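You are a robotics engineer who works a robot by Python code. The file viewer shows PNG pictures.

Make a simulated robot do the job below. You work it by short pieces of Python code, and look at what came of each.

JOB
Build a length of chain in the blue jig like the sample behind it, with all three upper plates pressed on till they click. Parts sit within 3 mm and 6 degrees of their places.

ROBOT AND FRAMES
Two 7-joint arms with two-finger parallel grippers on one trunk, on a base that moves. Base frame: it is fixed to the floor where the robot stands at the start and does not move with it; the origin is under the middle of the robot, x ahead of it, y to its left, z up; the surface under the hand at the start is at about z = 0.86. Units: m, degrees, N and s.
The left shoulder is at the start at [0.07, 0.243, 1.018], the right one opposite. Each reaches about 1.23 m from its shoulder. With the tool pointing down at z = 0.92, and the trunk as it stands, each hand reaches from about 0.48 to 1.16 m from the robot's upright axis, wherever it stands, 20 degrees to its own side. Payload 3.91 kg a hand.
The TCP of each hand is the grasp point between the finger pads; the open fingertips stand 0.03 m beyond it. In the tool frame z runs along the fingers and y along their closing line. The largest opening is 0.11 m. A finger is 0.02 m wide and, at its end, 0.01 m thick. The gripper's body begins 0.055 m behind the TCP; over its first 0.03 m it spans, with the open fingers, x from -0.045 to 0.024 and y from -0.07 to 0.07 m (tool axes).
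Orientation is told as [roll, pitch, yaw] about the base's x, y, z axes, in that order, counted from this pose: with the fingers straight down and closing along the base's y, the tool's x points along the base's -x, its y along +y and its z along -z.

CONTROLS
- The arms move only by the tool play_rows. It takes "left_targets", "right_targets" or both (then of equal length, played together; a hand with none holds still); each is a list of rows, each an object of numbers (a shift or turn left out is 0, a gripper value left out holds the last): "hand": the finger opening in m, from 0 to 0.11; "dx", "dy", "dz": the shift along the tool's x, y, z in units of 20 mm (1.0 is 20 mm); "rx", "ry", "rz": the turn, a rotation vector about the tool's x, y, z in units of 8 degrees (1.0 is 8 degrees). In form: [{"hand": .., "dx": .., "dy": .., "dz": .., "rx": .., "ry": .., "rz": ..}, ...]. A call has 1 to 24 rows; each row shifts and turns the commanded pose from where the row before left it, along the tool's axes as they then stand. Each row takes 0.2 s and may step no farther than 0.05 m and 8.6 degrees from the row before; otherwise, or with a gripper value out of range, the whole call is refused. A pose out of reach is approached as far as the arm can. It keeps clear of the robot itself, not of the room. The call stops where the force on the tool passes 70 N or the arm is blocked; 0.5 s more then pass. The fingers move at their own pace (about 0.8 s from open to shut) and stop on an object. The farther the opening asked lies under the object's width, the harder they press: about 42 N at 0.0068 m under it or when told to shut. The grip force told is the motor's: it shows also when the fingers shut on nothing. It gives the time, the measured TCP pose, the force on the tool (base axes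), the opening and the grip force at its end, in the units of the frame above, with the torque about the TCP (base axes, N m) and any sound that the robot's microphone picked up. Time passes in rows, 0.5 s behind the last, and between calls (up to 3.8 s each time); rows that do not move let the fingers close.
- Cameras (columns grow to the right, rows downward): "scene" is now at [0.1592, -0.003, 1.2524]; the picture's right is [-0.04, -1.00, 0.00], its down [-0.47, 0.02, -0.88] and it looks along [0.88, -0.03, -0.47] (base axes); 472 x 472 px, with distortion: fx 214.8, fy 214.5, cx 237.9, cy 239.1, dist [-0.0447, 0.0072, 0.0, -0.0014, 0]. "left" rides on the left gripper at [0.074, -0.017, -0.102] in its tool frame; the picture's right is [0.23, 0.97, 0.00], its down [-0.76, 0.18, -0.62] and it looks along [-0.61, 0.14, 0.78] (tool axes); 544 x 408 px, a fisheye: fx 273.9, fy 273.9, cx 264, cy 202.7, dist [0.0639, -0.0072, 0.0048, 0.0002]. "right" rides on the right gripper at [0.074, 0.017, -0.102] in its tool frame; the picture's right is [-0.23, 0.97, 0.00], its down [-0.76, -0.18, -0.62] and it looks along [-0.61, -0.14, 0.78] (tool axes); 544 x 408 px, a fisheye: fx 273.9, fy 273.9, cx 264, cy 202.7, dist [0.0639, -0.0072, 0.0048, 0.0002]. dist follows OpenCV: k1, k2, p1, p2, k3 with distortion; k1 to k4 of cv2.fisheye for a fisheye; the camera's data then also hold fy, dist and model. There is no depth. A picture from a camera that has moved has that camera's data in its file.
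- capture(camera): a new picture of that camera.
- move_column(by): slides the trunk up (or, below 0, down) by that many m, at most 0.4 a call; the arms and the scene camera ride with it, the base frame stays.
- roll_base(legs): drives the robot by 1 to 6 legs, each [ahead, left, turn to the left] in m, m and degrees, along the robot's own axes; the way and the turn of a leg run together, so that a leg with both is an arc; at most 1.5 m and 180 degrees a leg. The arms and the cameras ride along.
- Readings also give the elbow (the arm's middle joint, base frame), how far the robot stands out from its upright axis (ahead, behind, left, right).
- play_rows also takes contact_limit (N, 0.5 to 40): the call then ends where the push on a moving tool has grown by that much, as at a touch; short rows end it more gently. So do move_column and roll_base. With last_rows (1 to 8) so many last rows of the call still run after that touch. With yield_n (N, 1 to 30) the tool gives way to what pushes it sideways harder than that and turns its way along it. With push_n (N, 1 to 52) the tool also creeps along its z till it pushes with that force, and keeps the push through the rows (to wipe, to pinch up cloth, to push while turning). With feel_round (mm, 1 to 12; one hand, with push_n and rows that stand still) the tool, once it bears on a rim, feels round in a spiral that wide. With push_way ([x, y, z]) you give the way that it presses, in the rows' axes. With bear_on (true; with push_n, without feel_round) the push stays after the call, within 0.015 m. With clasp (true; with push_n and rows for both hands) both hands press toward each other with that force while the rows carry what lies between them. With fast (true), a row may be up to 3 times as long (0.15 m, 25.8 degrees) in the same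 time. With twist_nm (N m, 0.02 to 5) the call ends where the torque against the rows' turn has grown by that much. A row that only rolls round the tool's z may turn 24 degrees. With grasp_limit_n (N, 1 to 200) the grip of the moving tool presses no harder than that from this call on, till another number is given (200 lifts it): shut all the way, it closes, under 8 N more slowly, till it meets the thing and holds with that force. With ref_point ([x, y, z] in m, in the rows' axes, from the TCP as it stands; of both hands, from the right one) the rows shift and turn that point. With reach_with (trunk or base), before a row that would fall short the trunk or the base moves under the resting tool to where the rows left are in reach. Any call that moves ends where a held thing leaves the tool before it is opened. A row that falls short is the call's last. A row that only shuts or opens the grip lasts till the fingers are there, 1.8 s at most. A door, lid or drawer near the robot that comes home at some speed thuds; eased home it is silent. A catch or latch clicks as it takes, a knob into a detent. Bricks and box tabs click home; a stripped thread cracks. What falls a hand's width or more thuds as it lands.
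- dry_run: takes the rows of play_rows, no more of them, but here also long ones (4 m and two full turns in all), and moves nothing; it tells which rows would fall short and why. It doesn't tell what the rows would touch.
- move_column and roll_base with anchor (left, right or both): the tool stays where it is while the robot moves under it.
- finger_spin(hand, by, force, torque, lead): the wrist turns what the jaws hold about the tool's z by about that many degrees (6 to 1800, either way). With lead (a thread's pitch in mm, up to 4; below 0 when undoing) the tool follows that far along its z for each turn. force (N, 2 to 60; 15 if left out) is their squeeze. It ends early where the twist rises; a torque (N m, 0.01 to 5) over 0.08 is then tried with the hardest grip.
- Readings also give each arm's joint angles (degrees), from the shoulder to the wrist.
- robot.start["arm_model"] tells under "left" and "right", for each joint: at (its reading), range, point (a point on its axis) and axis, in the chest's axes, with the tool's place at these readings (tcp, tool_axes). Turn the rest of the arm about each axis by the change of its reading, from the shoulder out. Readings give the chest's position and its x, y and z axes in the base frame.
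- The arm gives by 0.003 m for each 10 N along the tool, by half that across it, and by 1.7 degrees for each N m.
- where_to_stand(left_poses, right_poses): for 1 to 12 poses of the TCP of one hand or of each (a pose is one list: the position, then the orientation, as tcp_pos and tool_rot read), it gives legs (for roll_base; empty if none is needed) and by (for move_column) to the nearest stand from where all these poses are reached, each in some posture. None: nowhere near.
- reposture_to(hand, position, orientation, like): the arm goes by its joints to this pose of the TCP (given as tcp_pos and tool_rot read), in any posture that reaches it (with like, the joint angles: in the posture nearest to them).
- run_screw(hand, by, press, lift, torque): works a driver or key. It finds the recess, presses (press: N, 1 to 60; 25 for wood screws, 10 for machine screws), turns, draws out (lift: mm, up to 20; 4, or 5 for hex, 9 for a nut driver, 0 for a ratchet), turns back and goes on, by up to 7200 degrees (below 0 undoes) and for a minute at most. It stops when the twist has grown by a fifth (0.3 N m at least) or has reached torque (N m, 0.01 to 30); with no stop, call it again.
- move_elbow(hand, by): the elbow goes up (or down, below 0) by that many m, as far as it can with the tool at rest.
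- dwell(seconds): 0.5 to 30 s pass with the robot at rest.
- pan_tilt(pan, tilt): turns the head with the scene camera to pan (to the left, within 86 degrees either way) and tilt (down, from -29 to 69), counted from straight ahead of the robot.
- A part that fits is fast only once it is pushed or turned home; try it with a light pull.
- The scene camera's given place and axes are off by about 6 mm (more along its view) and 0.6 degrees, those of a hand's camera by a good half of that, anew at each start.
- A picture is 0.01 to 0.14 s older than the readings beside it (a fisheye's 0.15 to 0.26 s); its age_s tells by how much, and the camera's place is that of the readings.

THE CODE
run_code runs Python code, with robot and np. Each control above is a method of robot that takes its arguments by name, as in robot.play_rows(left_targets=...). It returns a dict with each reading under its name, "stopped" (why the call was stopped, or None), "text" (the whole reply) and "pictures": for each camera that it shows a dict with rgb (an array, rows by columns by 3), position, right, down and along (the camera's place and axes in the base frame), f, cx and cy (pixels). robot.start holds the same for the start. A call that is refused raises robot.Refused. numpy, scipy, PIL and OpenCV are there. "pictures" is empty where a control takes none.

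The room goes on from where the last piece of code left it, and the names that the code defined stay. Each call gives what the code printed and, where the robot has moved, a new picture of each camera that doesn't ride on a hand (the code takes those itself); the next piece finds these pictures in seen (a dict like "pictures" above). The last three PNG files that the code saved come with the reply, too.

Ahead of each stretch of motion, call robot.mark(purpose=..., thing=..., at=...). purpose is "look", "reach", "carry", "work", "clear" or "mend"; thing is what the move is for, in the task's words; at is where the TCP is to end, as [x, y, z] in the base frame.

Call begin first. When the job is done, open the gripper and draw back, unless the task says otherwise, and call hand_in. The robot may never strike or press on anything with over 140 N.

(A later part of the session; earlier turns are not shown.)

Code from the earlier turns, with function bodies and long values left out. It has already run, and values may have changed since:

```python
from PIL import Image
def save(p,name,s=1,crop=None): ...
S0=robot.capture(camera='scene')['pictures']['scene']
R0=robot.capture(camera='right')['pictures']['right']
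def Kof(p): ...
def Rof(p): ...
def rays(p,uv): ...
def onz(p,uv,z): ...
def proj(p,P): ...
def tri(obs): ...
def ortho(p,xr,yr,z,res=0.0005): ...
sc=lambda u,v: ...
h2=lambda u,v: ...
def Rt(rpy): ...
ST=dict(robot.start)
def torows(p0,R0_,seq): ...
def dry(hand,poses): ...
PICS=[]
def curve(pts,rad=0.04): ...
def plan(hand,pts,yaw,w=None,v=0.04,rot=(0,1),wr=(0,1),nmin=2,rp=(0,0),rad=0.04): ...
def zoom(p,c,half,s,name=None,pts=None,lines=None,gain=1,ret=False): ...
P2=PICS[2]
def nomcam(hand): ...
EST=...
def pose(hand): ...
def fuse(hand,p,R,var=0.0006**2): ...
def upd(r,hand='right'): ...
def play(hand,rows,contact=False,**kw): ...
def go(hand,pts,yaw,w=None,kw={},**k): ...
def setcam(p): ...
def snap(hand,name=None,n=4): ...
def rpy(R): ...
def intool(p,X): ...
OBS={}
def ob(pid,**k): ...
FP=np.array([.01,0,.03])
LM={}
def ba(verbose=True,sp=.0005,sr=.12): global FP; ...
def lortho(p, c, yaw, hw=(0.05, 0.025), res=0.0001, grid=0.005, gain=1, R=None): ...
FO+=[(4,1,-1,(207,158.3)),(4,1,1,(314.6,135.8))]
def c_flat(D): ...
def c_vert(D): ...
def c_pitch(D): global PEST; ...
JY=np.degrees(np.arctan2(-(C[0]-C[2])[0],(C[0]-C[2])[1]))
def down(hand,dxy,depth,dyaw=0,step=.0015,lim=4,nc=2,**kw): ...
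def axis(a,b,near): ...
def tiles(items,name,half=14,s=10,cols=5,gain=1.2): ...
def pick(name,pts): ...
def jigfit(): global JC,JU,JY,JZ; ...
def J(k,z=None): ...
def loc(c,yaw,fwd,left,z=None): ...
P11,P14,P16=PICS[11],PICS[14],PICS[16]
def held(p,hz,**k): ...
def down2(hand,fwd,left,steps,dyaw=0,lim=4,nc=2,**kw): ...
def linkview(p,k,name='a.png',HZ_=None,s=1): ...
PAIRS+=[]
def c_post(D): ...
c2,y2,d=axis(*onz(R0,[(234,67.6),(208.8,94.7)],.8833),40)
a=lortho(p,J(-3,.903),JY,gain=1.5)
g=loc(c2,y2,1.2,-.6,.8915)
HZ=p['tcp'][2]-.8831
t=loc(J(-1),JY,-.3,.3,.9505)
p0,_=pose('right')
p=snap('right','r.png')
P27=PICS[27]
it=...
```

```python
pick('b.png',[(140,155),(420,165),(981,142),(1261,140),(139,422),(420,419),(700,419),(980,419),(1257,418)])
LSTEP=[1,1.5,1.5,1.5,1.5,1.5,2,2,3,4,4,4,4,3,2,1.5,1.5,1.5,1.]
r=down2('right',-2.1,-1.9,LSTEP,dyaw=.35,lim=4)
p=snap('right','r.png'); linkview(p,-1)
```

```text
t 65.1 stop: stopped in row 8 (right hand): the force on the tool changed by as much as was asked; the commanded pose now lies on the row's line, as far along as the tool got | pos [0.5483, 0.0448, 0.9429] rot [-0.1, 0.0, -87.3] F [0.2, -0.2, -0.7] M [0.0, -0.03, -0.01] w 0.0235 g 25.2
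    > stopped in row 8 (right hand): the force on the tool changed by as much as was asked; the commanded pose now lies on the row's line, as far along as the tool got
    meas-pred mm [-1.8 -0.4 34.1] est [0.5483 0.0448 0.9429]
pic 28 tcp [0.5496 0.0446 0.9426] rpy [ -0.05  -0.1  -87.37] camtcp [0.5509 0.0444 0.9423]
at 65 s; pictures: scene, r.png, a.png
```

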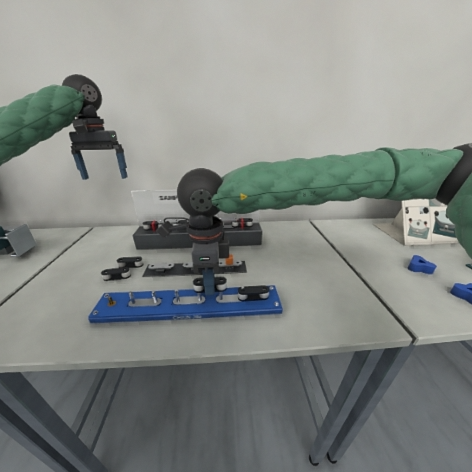

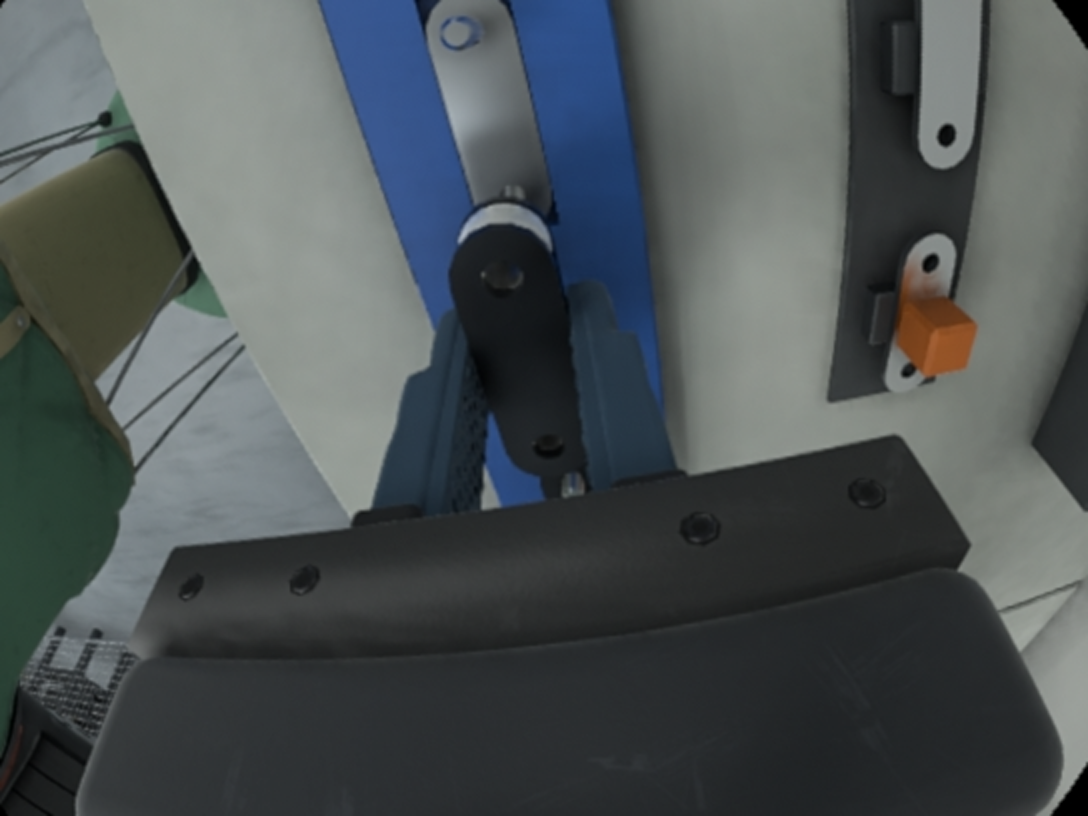

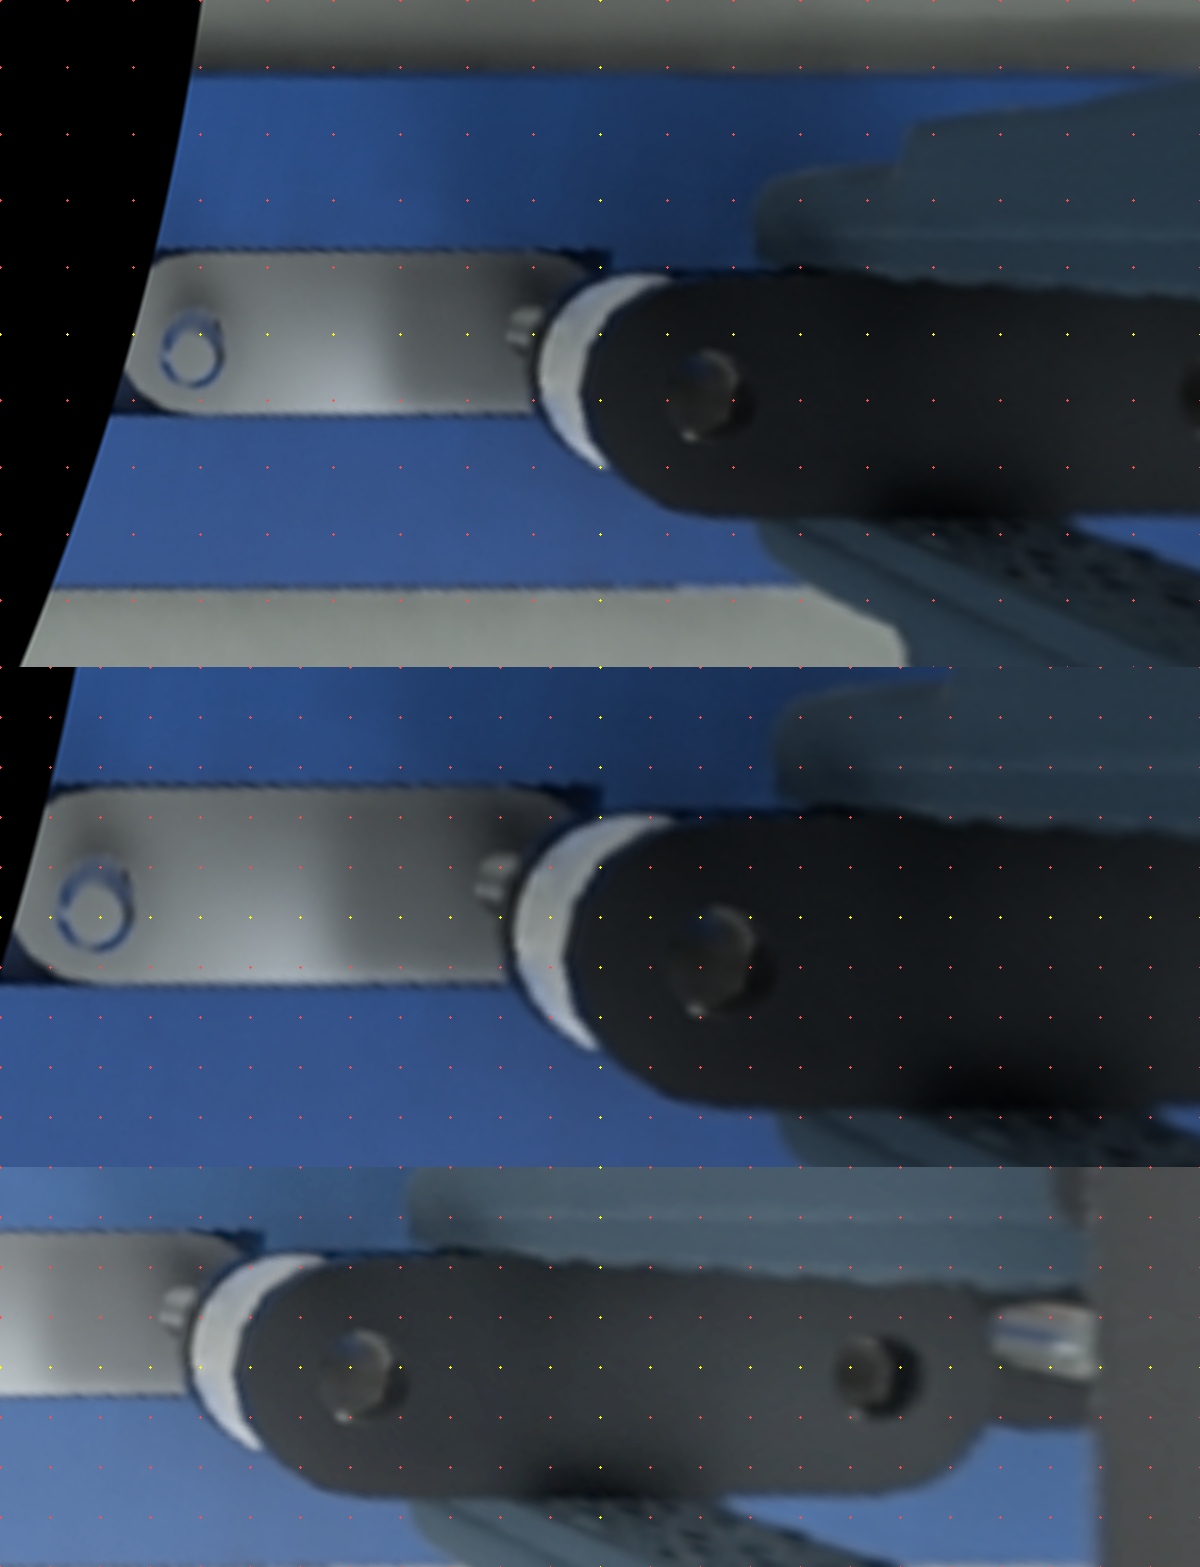

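```python
q=snap('right'); print(np.abs(q['rgb'].astype(float)-p['rgb']).mean(), np.abs(q['rgb'].astype(float)-p['rgb']).max())
print(robot.capture(camera='right')['pictures']['right']['position'])
linkview(q,-1)
print(ST['text'])
```

```text
pic 29 tcp [0.5496 0.0446 0.9426] rpy [ -0.05  -0.1  -87.37] camtcp [0.5509 0.0444 0.9423]
3.6273954128219916 9.0
[0.5646 0.1194 1.0441]
clock: 65.1
left_tcp_pos: [0.8414, 0.3795, 1.1309]
left_tool_rot: [-0.1, 0.1, 0.0]
left_wrist_force: [-0.3, -0.1, -0.1]
left_moment: [-0.01, -0.01, 0.04]
left_grip_width: 0.1099
left_grip_force: 0.0
left_joint angles: [102.2, 47.6, -74.0, 82.4, 95.1, -115.4, 37.1]
left_elbow: [0.4503, 0.617, 1.1138]
right_tcp_pos: [0.5483, 0.0448, 0.9429]
right_tool_rot: [-0.1, 0.0, -87.3]
right_wrist_force: [0.2, -0.2, -0.7]
right_moment: [0.0, -0.03, -0.01]
right_grip_width: 0.0235
right_grip_force: 25.2
right_joint angles: [107.9, 27.2, -93.5, 123.2, -74.6, 85.4, 2.4]
right_elbow: [0.5431, -0.4565, 1.1714]
right joints allow a turn about the tool's z of: [220.0, -170.0]
trunk travel left (down, up): [-0.464, 0.476]
robot x, y, heading: [0.0002, 0.0011, 0.1]
stands out: [0.91, 0.27, 0.711, 0.53]
chest position: [0.0102, 0.0028, 1.0182]
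chest axes: [[0.9999, 0.0, -0.0102], [0.0, 1.0, -0.0022], [0.0102, 0.0022, 0.9999]]
head pan, tilt: [-2.2, 27.7]
stopped in row 8 (right hand): the force on the tool changed by as much as was asked; the commanded pose now lies on the row's line, as far along as the tool got
at 65 s; pictures: a.png
```

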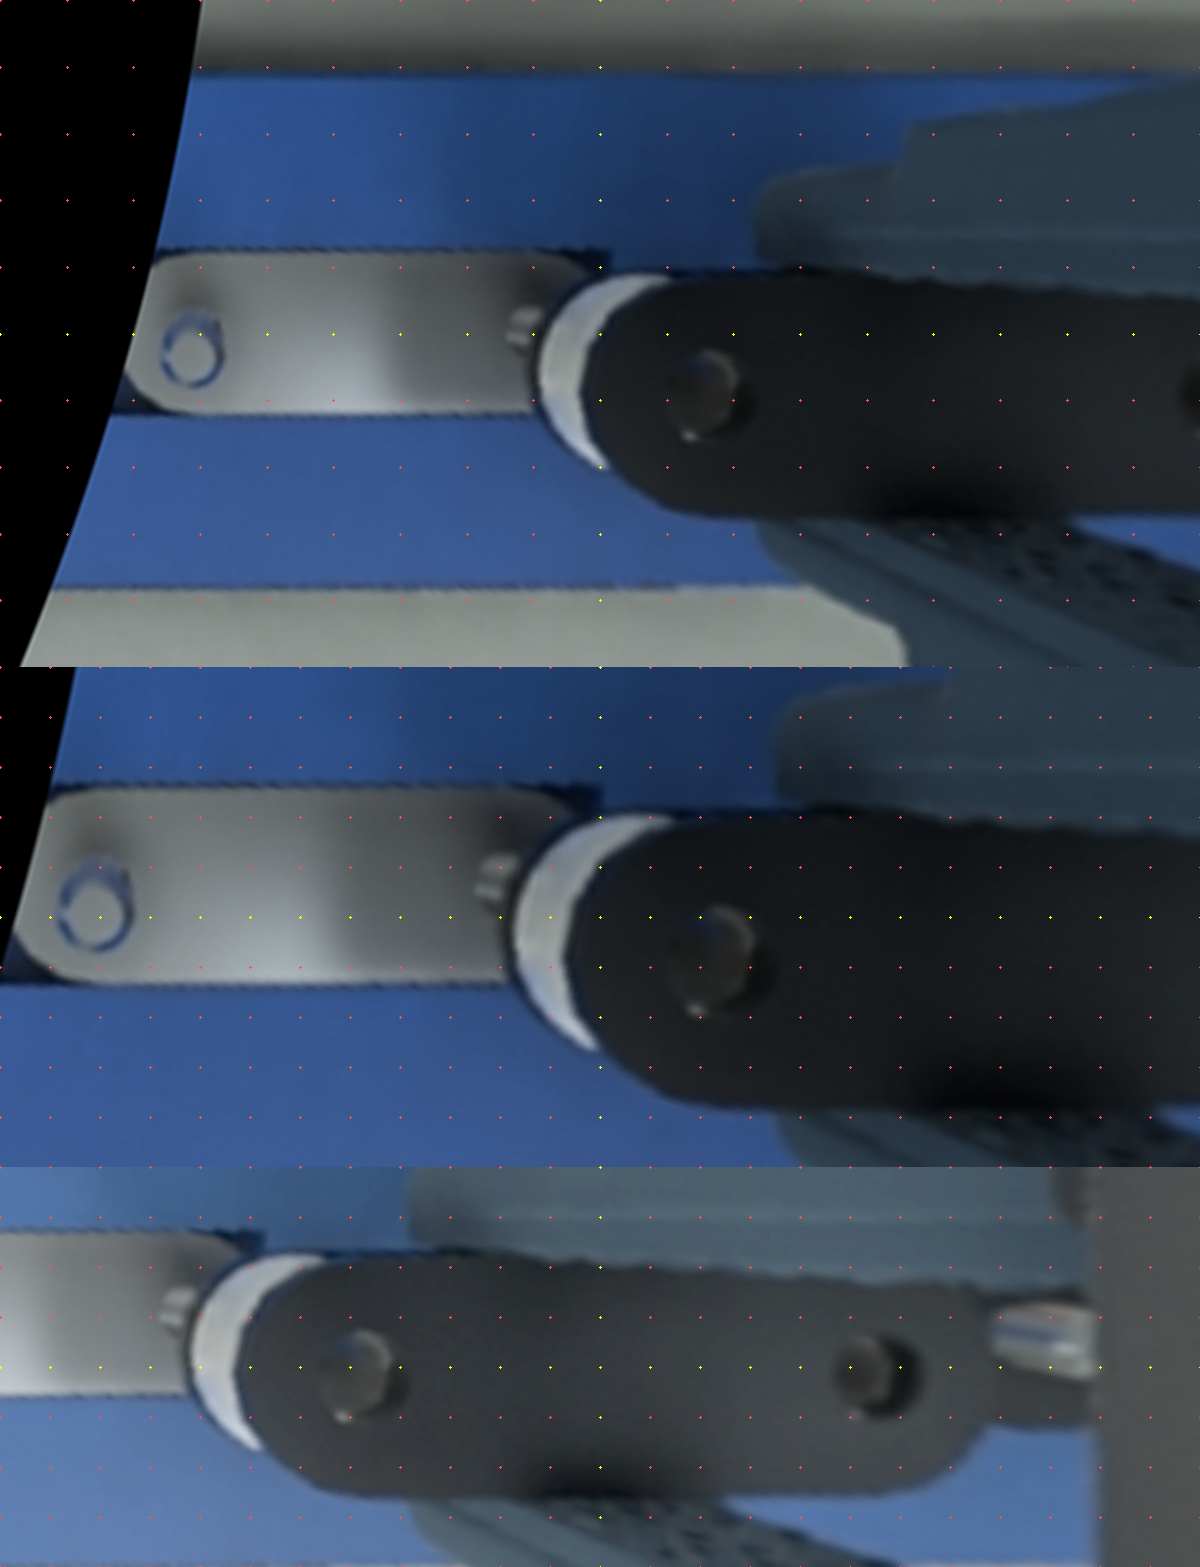

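```python
r=down2('right',1.15,1.4,[-.3,0,.5,1,1.5,1.5,2,3,4,4,4,4,3,2,1.5,1.,1.],lim=5,nc=1)
p=snap('right','r.png'); linkview(p,-1)
```

```text
t 69.4 stop: stopped in row 17 (right hand): the force on the tool changed by as much as was asked; the commanded pose now lies on the row's line, as far along as the tool got | pos [0.5504, 0.0452, 0.9116] rot [-0.1, 0.0, -87.3] F [0.0, -0.1, -1.2] M [-0.02, -0.01, 0.0] w 0.0235 g 25.1
    > stopped in row 17 (right hand): the force on the tool changed by as much as was asked; the commanded pose now lies on the row's line, as far along as the tool got
    meas-pred mm [-0.3 -0.8  2.7] est [0.5504 0.0452 0.9116]
pic 30 tcp [0.5505 0.045  0.9112] rpy [ -0.12  -0.16 -87.37] camtcp [0.5505 0.0447 0.9109]
at 69 s; pictures: scene, r.png, a.png
```

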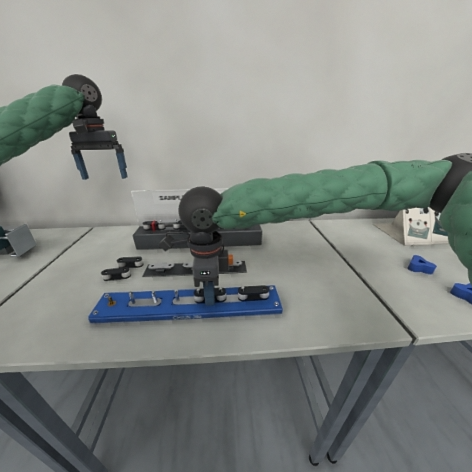

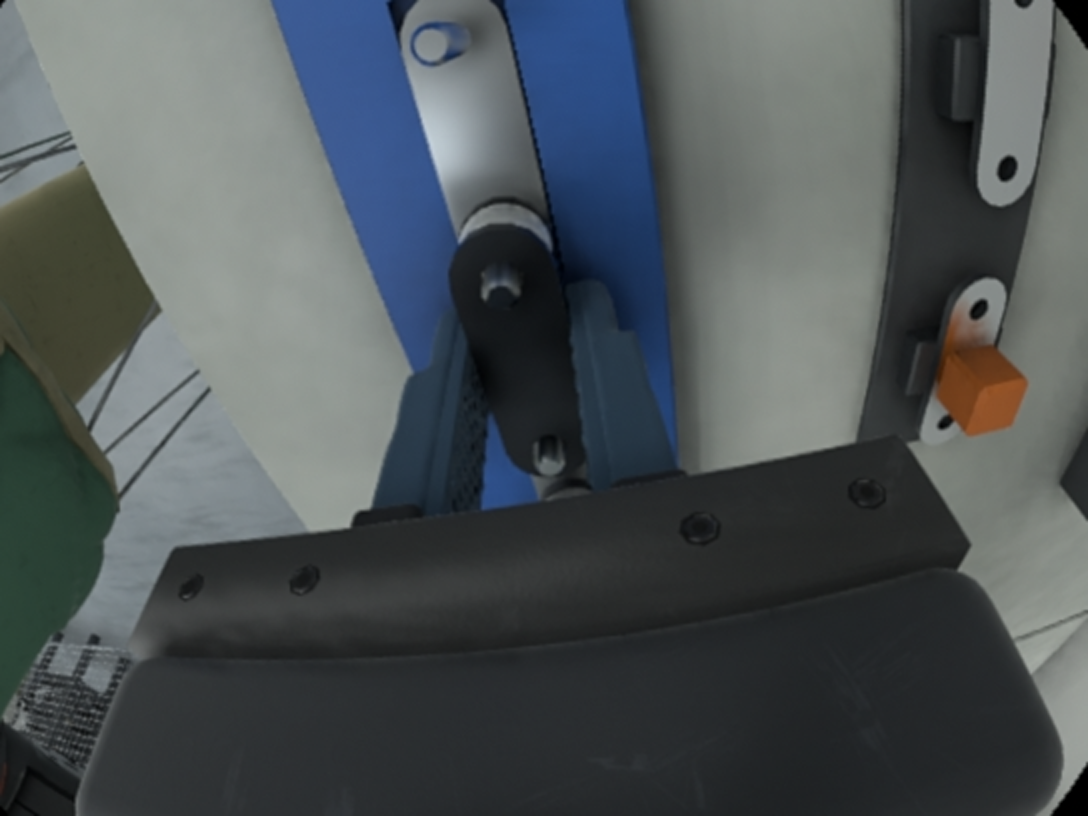

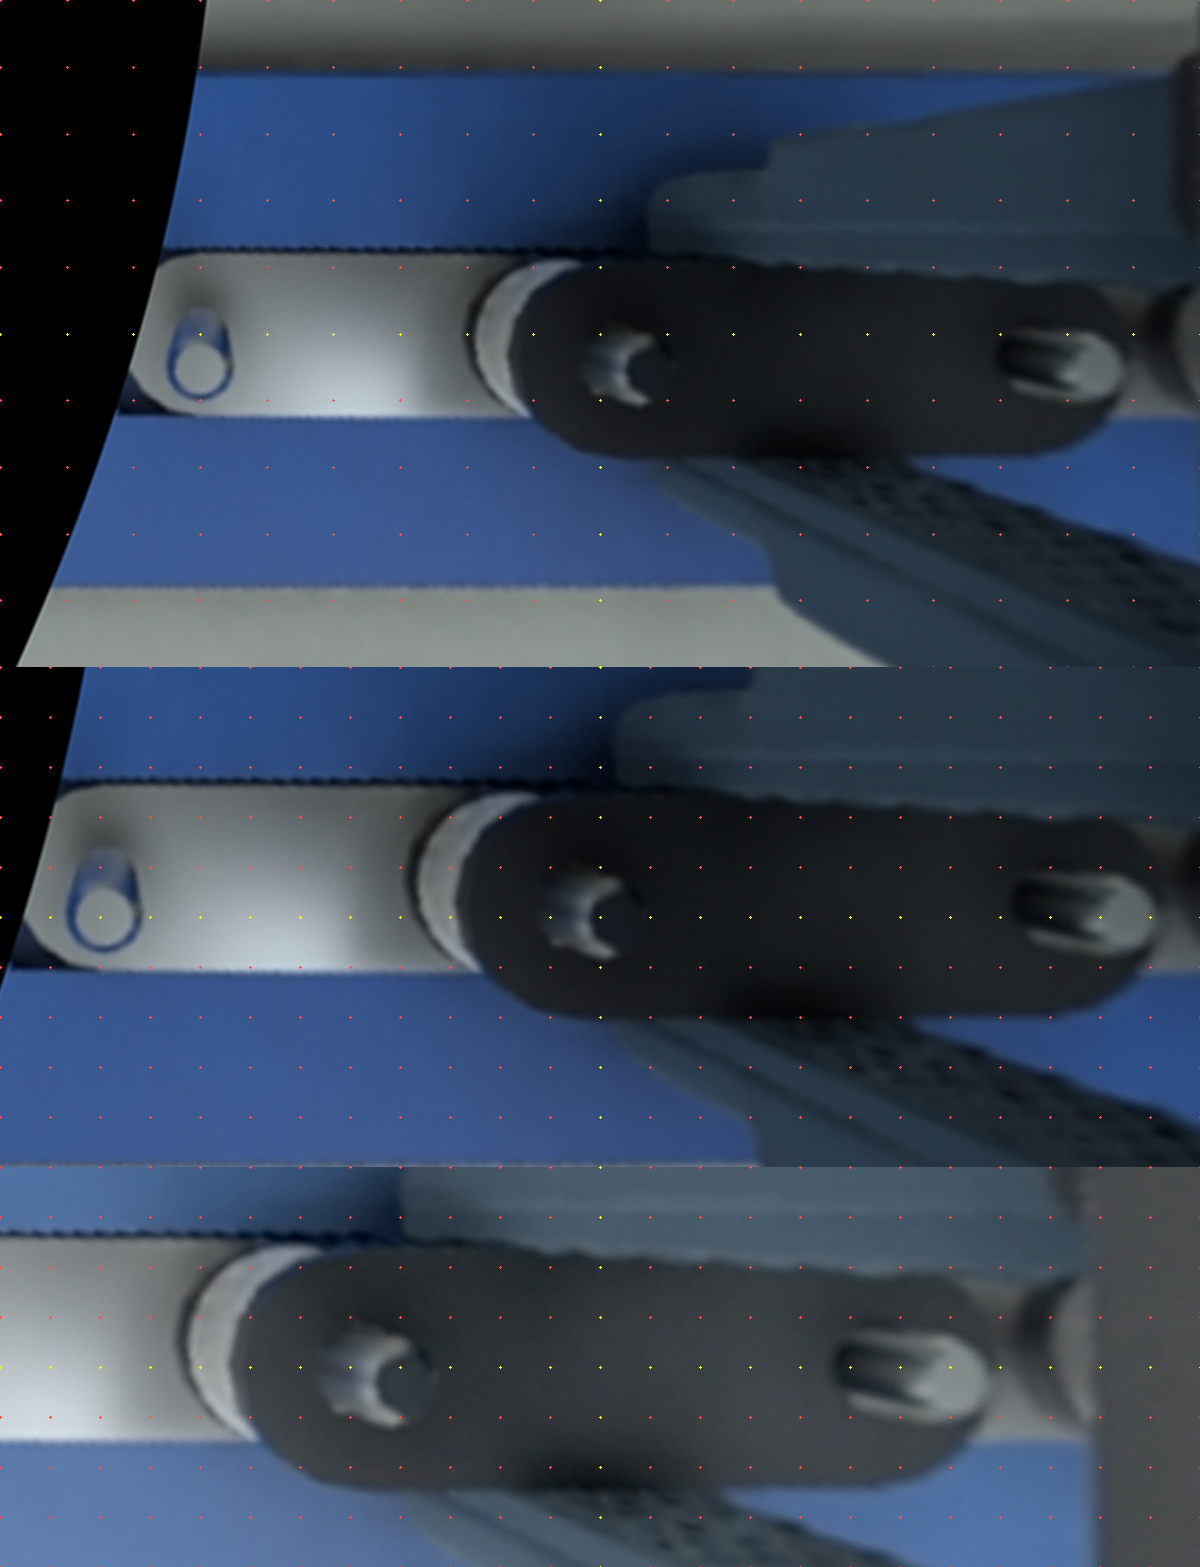

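```python
PAIRS+=[('u1l','u1r'),('u2l','u2r'),('u3l','u3r')]
UZ=LM['u3r'][2]
cU3,yU3,d=axis(LM['u3r'],onz(P27,OBS['u3l'][27],UZ),0); print(cU3,yU3,d)
def go(hand,pts,yaw,w=None,kw={},tail=0,**k):
    # tail: the last mm of the way down are taken slowly, so that the arm comes to rest
    pts=[np.array(q,float) for q in pts]; T=[3,2,1,.5,.25][5-tail:] if tail else []
    pts[-1]=pts[-1]+[0,0,sum(T)/1000]
    rows=plan(hand,pts,yaw,w,**k)+[dict(dz=t/20) for t in T]
    for i in range(0,len(rows),24):
        r=play(hand,rows[i:i+24],**kw)
        if r['stopped']: break
    return r
p0,_=pose('right')
robot.mark(purpose='clear',thing='roller link',at=[p0[0],p0[1],.965])
r=play('right',[dict(hand=.042)])
robot.mark(purpose='reach',thing='upper plate with orange block',at=[cU3[0],cU3[1],.965])
r=go('right',[(p0[0],p0[1],.972),(cU3[0],cU3[1],.965)],yU3-90,rad=.03)
c4,y4,d=axis(onz(P11,OBS['l4a'][11],LM['l4b'][2]),LM['l4b'],0); print(c4,y4,d)
c3,y3,d=axis(onz(S0,sc(203,358),.883),onz(S0,sc(271,354),.883),0); print(c3,y3,d,onz(P11,OBS['l3b'][11],LM['l4b'][2]))
print(axis(onz(S0,sc(143,408),.883),onz(S0,sc(217,398),.883),0))
dry('left',[(c4[0],c4[1],.95,y4+90),(c4[0],c4[1],.89,y4+90),(c4[0],c4[1],.97,y4+90),(*J(1,.975),JY+90),(*J(1,.911),JY+90),(*J(1,.975),JY+90),(*J(3,.975),JY+90),(*J(3,.911),JY+90)])
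```

```text
[0.7023 0.0021 0.8777] 1.7874156508274694 0.04988156740473793
t 70.2 stop: None | pos [0.5503, 0.045, 0.9111] rot [-0.2, -0.1, -87.3] F [0.0, -0.5, -0.3] M [0.01, 0.03, -0.02] w 0.0417 g 0.1
    > left_mean force: [0.27, -0.18, 0.04]
    > right_mean force: [-0.22, -0.02, 0.21]
    meas-pred mm [-0.2  0.  -0.1] est [0.5504 0.045  0.9112]
t 72.3 stop: None | pos [0.7016, 0.0028, 0.9652] rot [0.2, -0.2, -88.4] F [0.4, -0.6, -0.3] M [0.02, 0.0, -0.05] w 0.0417 g 0.1
    meas-pred mm [-0.7  0.7  0.2] est [0.7019 0.0025 0.9651]
[0.6644 0.3221 0.8835] 10.12933407742922 0.050647534386111144
[0.7288 0.3158 0.883 ] 4.533693317300816 0.05182412222256071 [0.7208 0.3311 0.8835]
(array([0.6679, 0.3323, 0.883 ]), np.float64(12.463814823459415), np.float64(0.0498543955308285))
every row is in reach
at 72 s; pictures: scene
```

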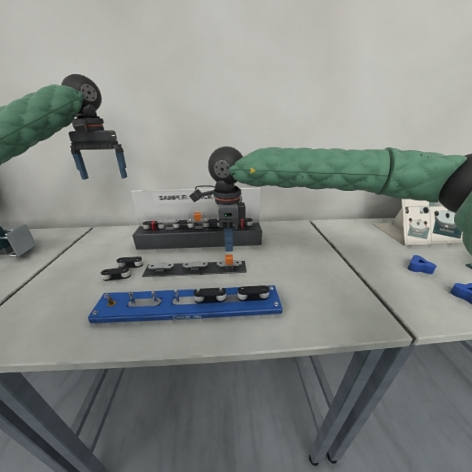

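```python
robot.mark(purpose='reach',thing='roller link',at=[c4[0],c4[1],.892])
r=go('left',[(c4[0],c4[1],.99),(c4[0],c4[1],.935)],y4+90,w=.042,rot=(0,.9),tail=3)
p=snap('left','l.png')
q=snap('right','r.png')
Image.fromarray(np.vstack([lortho(p,c4,y4,gain=1.5),lortho(q,cU3,yU3,gain=1.2)])).save('a.png')
```

```text
t 76.7 stop: None | pos [0.6631, 0.3224, 0.936] rot [0.1, -0.2, 100.0] F [-0.5, -0.7, 0.4] M [0.01, -0.01, 0.05] w 0.0423 g 0.0
    meas-pred mm [-1.3  0.3  1. ] est [0.6637 0.3223 0.9356]
pic 31 tcp [0.6636 0.3223 0.935 ] rpy [  0.13  -0.14 100.03] camtcp [0.6634 0.3225 0.9341]
pic 32 tcp [0.702  0.0024 0.965 ] rpy [  0.1   -0.12 -88.34] camtcp [0.702  0.0022 0.9648]
at 77 s; pictures: scene, l.png, r.png, a.png
```

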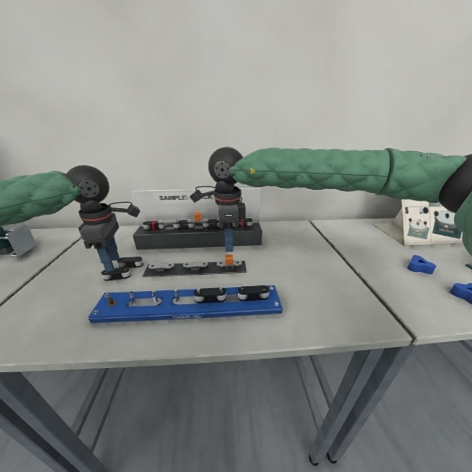

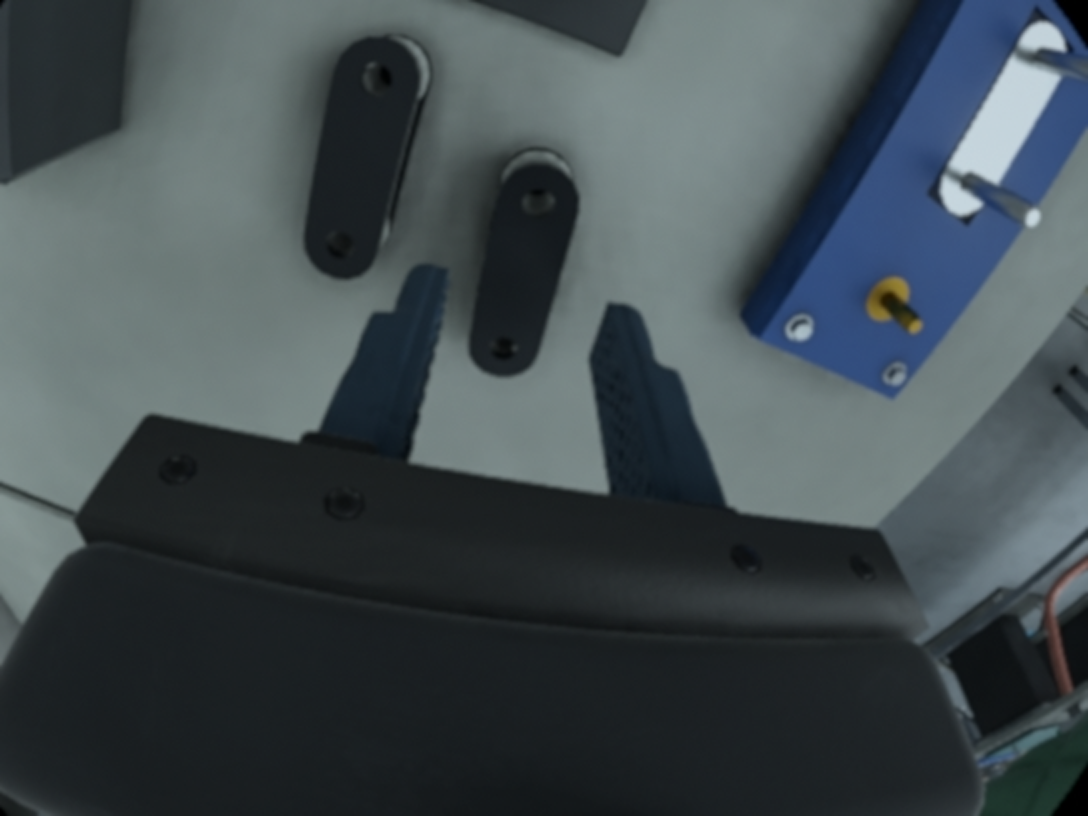

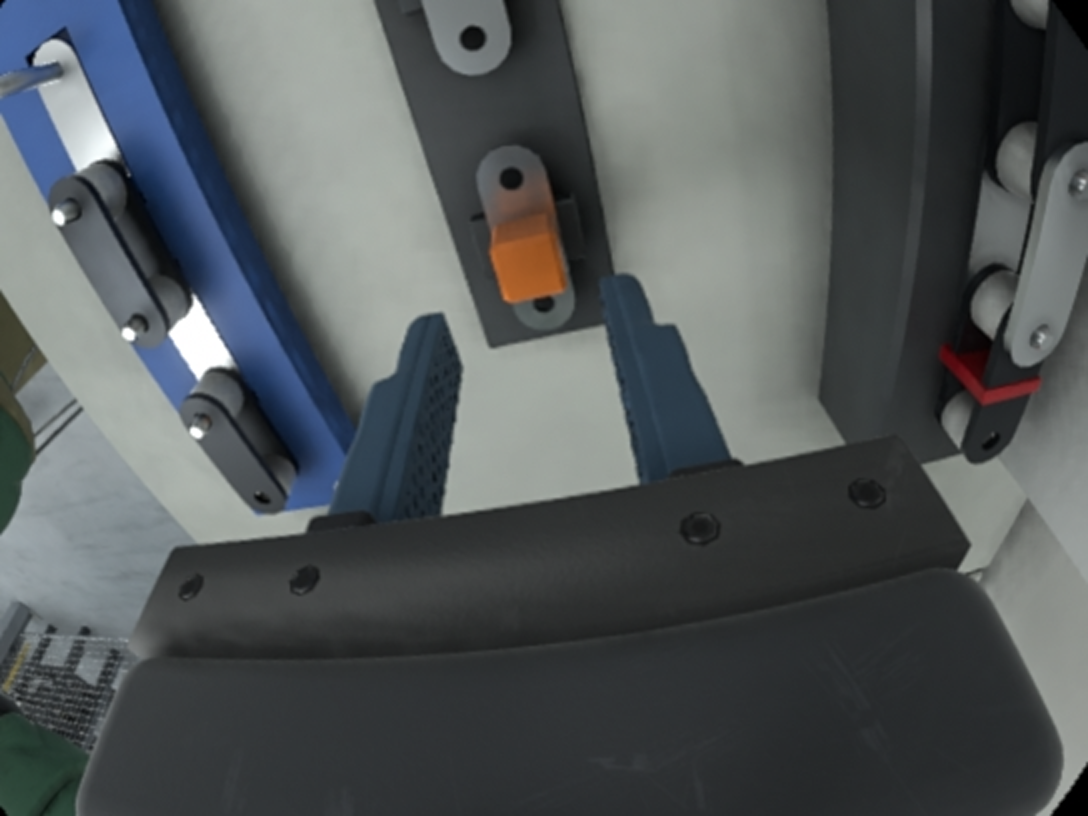

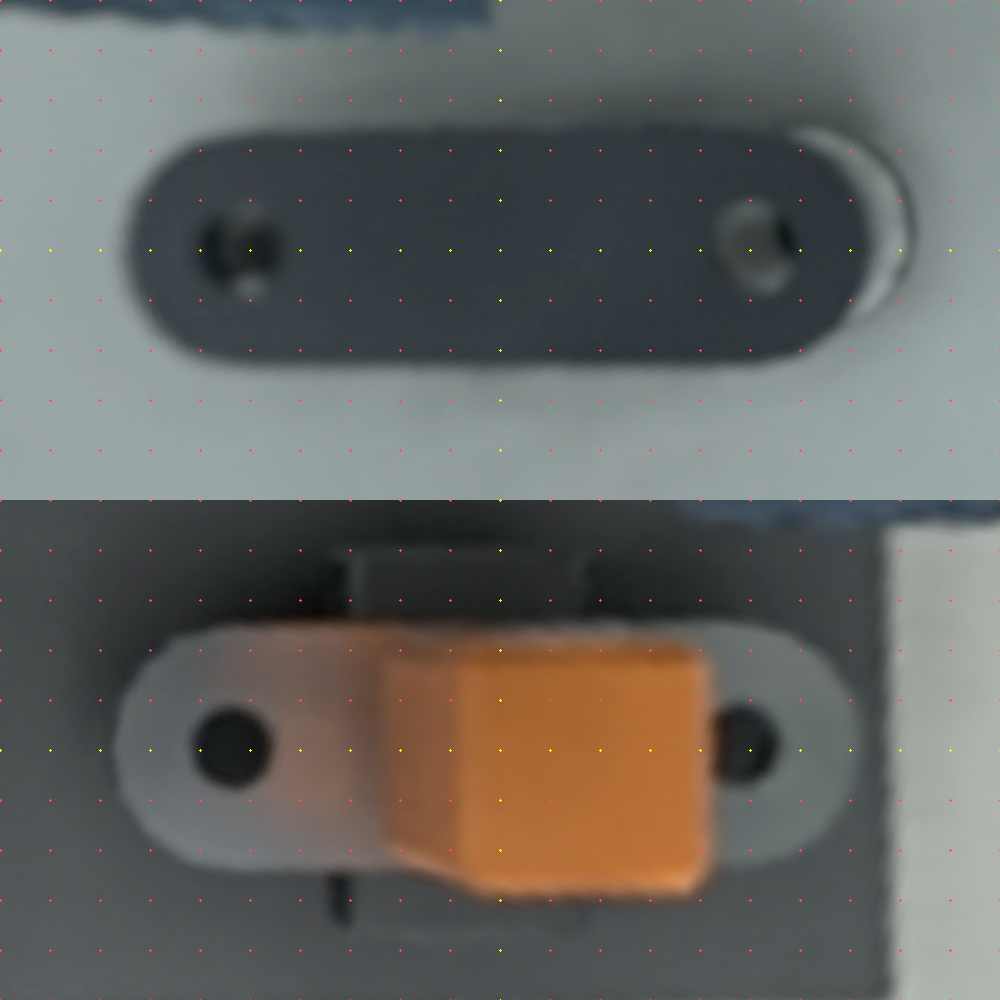

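```python
P31,P32=PICS[31],PICS[32]
it=[(P31,proj(P31,LM[n])[0],n) for n in('jd','pLb','pLt','t1','p1a','p1d','p1b','l4b')]+[(P31,(269,100),'l4a'),(P31,(188,38),'l3a'),(P31,(170,122),'l3b')]
for sx,sy in((1,-1),(1,1),(-1,1)):
    it.append((P31,proj(P31,P31['tcp']+P31['R']@[sx*FP[0],sy*(P31['w']/2+FP[1]),FP[2]])[0],'f%d%d'%(sx,sy)))
it+=[(P32,proj(P32,J(k,.9114))[0],n) for k,n in((-.5,'t4'),(-1.5,'t5'),(-2.5,'t6'))]+[(P32,(255,89),'u3l'),(P32,(236,19),'u2r'),(P32,proj(P32,LM['u3r'])[0],'u3r')]
tiles(it,'a.png',gain=1.4)
```

```text
at 77 s; pictures: a.png
```

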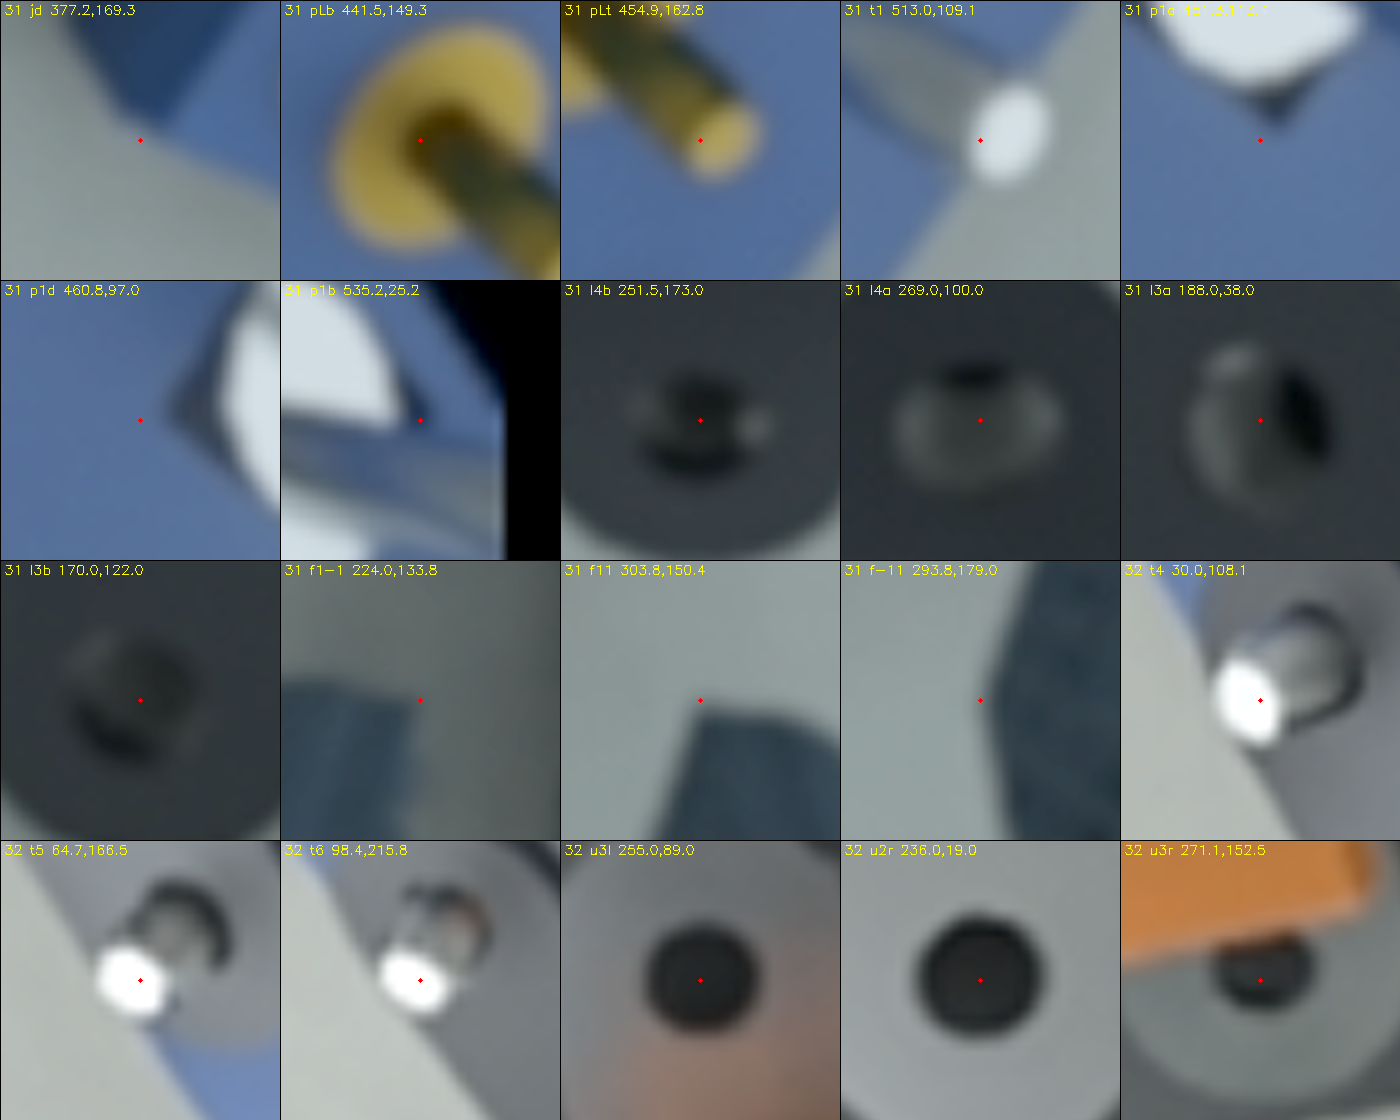

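```python
pick('a.png',[(165,134),(439,139),(722,139),(1009,133),(1281,130),(161,415),(437,413),(698,425),(977,429),(1262,427),(133,699),(1248,703),(131,982),(414,982),(702,979),(980,977),(1264,966)])
FO+=[(31,1,-1,(223.8,134)),(31,1,1,(303.8,150.9)),(31,-1,1,(294.2,179.2))]
ba(); jigfit()
c4,y4,d=axis(*onz(P31,[OBS['l4a'][31],OBS['l4b'][31]],LM['l4a'][2]),0); print(c4,y4,d)
c3,y3,d=axis(*onz(P31,[OBS['l3a'][31],OBS['l3b'][31]],LM['l4a'][2]),0); print(c3,y3,d)
```

```text
finger 1 1 1 [0.8334 0.1762]
cost 49.466666607607664 n 219
camR [ 0.8051  0.2335 -0.5601 -0.138  -0.0805 -0.0995] [0.3445 0.2357 0.5467 0.0672 0.1093 0.0625]
camL [-1.4836  1.9542 -1.327  -0.0773  0.0055  0.1699] [0.5529 0.616  0.6857 0.2052 0.1928 0.1308]
fing [ 9.7058  0.9433 30.0651]
 pic 0 [-0.18  0.11 -0.08 -0.02  0.04 -0.07]
 pic 2 [ 0.49 -0.15 -0.59 -0.02 -0.06  0.02]
 pic 3 [-0.4   0.06  0.11  0.03 -0.01 -0.03]
 pic 5 [ 0.09  0.35  0.5   0.02 -0.03  0.01]
 pic 8 [-0.33 -0.37 -0.1  -0.12 -0.02 -0.06]
 pic 9 [0.43 0.04 1.27 0.04 0.04 0.02]
 pic 11 [-0.63  0.19 -0.27  0.06  0.05 -0.  ]
 pic 14 [-0.32  0.18 -0.02 -0.    0.07  0.  ]
 pic 16 [ 0.38 -0.75 -0.33  0.01 -0.01 -0.  ]
 pic 18 [ 0.05 -0.04  0.85  0.06  0.01  0.07]
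 pic 21 [ 0.22 -0.2  -0.13 -0.02  0.01  0.06]
 pic 22 [ 0.15 -0.14  0.06  0.06 -0.    0.06]
 pic 27 [ 0.01  0.72 -0.18  0.04  0.01  0.03]
 pic 31 [ 0.28  0.53 -0.26  0.   -0.02 -0.05]
 pic 32 [-0.29 -0.54 -0.23 -0.1  -0.08 -0.11]
  u3r [ 0.7033 -0.0228  0.8774] [0.3 0.3 0.7]
  Ct1 [ 0.6336 -0.2398  0.8961] [0.4 0.3 0.8]
  Ct2 [ 0.6421 -0.1898  0.8961] [0.4 0.3 0.8]
  l2a [ 0.7039 -0.2627  0.884 ] [0.8 0.6 1.5]
  Cb1 [ 0.6335 -0.2399  0.8626] [0.4 0.3 0.9]
  Cb2 [ 0.6421 -0.1898  0.8626] [0.4 0.3 0.9]
  l1b [ 0.5448 -0.2997  0.8824] [0.5 0.8 1.2]
  jc [ 0.5944 -0.1145  0.8793] [0.3 0.3 0.6]
  p1a [0.5306 0.2356 0.8793] [0.3 0.3 0.6]
  p1b [0.5335 0.1601 0.8793] [0.3 0.2 0.6]
  p1d [0.5554 0.2363 0.8793] [0.4 0.3 0.6]
  p2a [0.5345 0.1341 0.8793] [0.3 0.2 0.6]
  p2b [0.5375 0.0585 0.8793] [0.3 0.2 0.6]
  p2c [0.5622 0.0593 0.8793] [0.3 0.3 0.6]
  p3a [0.5385 0.0326 0.8793] [0.2 0.2 0.6]
  p3b [ 0.5414 -0.0431  0.8793] [0.3 0.2 0.6]
  p3c [ 0.5663 -0.0423  0.8793] [0.3 0.3 0.6]
  p3d [0.5635 0.0333 0.8793] [0.4 0.5 0.6]
  pLb [0.5416 0.2743 0.8795] [0.3 0.2 0.6]
  pLt [0.5416 0.2743 0.8984] [0.3 0.3 0.6]
  pRb [ 0.5553 -0.081   0.8795] [0.3 0.2 0.6]
  jd [0.5781 0.3105 0.8793] [0.4 0.3 0.6]
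  pRt [ 0.5553 -0.0809  0.8986] [0.3 0.2 0.6]
  At1 [ 0.6795 -0.1028  0.8954] [0.3 0.3 0.7]
  Bt1 [ 0.6947 -0.1642  0.8954] [0.3 0.6 1. ]
  Bt2 [ 0.7453 -0.16    0.8954] [0.3 0.7 1. ]
  l1a [ 0.5111 -0.2616  0.8824] [1.5 1.7 1.2]
  t2 [0.5452 0.1729 0.9117] [0.4 0.3 0.6]
  t1 [0.5428 0.2237 0.9117] [0.3 0.3 0.6]
  t3 [0.5473 0.1217 0.9115] [0.3 0.3 0.6]
  t4 [0.5495 0.0709 0.9117] [0.3 0.3 0.6]
  l4a [0.6695 0.2977 0.8832] [0.4 0.4 0.7]
  l4b [0.6604 0.3477 0.8832] [0.5 0.4 0.7]
  l3b [0.721  0.3316 0.8835] [0.6 0.6 1.1]
  t5 [0.551  0.0209 0.9117] [0.2 0.2 0.6]
  t6 [ 0.5529 -0.0299  0.9117] [0.3 0.2 0.6]
  u3l [0.7016 0.028  0.8774] [0.4 0.3 0.7]
  u2r [0.6997 0.0771 0.8776] [0.4 0.4 0.8]
  u1l [0.694  0.228  0.8774] [1.  1.3 1.2]
[0.5484 0.0967 0.8793] 2.2187532651949953 [0.0124 0.0378] 0.17492427002047117
[0.665  0.3228 0.8832] 10.324713183573593 0.05107274390355288
[0.7223 0.3061 0.8832] 2.8434801342668123 0.05142903941194179
at 77 s; pictures: none, as the robot has not moved
```

```python
EST['left'][0]=P31['tcp'].copy(); EST['left'][1]=P31['R'].copy()
r=go('left',[(c4[0],c4[1],.8917)],y4+90,v=.018,w=.04)
r=play('left',[dict(hand=0.)],grasp_limit_n=30)
p=snap('left'); HZ=p['tcp'][2]-.8832
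Image.fromarray(held(p,HZ,gain=1.5)).save('b.png')
assert .021<ST['left_grip_width']<.025
t=loc(J(3),JY,0,0,.949)
robot.mark(purpose='carry',thing='roller link',at=[t[0],t[1],.911])
p0,_=pose('left')
r=go('left',[(p0[0],p0[1],.97),(t[0],t[1],.975),t],JY+90,rot=(.2,.9),rad=.03,tail=5)
p=snap('left','l.png')
def linkview(p,k,name='a.png',s=1):
    Image.fromarray(np.vstack([lortho(p,J(k),JY,hw=(.09,.045),res=.000125,grid=.0127),lortho(p,J(k,.9117),JY,hw=(.09,.02),res=.000125,grid=.0127),lortho(p,J(k,p['tcp'][2]-HZ),JY,hw=(.09,.02),res=.000125,grid=.0127,gain=1.7)])).save(name)
linkview(p,3)
```

```text
t 78.0 stop: None | pos [0.6657, 0.3229, 0.8919] rot [-0.1, 0.1, 100.5] F [0.1, 0.0, 1.0] M [0.01, 0.02, 0.02] w 0.0393 g 0.0
    meas-pred mm [0.7 0.1 0.2] est [0.6652 0.3228 0.8918]
t 79.5 stop: None | pos [0.6657, 0.3228, 0.8924] rot [0.1, 0.2, 100.5] F [-0.3, -0.8, -0.1] M [0.03, 0.01, 0.03] w 0.0237 g 25.1
    > left_mean force: [0.11, 0.06, -0.27]
    > right_mean force: [-0.12, -0.06, -0.04]
    meas-pred mm [ 0.5 -0.   0.6] est [0.6654 0.3228 0.8919]
pic 33 tcp [0.6649 0.3229 0.8922] rpy [  0.04   0.09 100.42] camtcp [0.6633 0.3231 0.893 ]
t 82.5 stop: None | pos [0.5429, 0.2494, 0.9486] rot [0.1, 0.1, 92.7] F [0.0, 0.5, -1.6] M [0.05, 0.03, -0.03] w 0.0237 g 24.8
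    meas-pred mm [ 0.4  0.4 -0.4] est [0.5427 0.2492 0.9488]
pic 34 tcp [0.5423 0.2495 0.9484] rpy [ 0.07  0.04 92.49] camtcp [0.5415 0.25   0.9476]
at 83 s; pictures: scene, b.png, l.png, a.png
```

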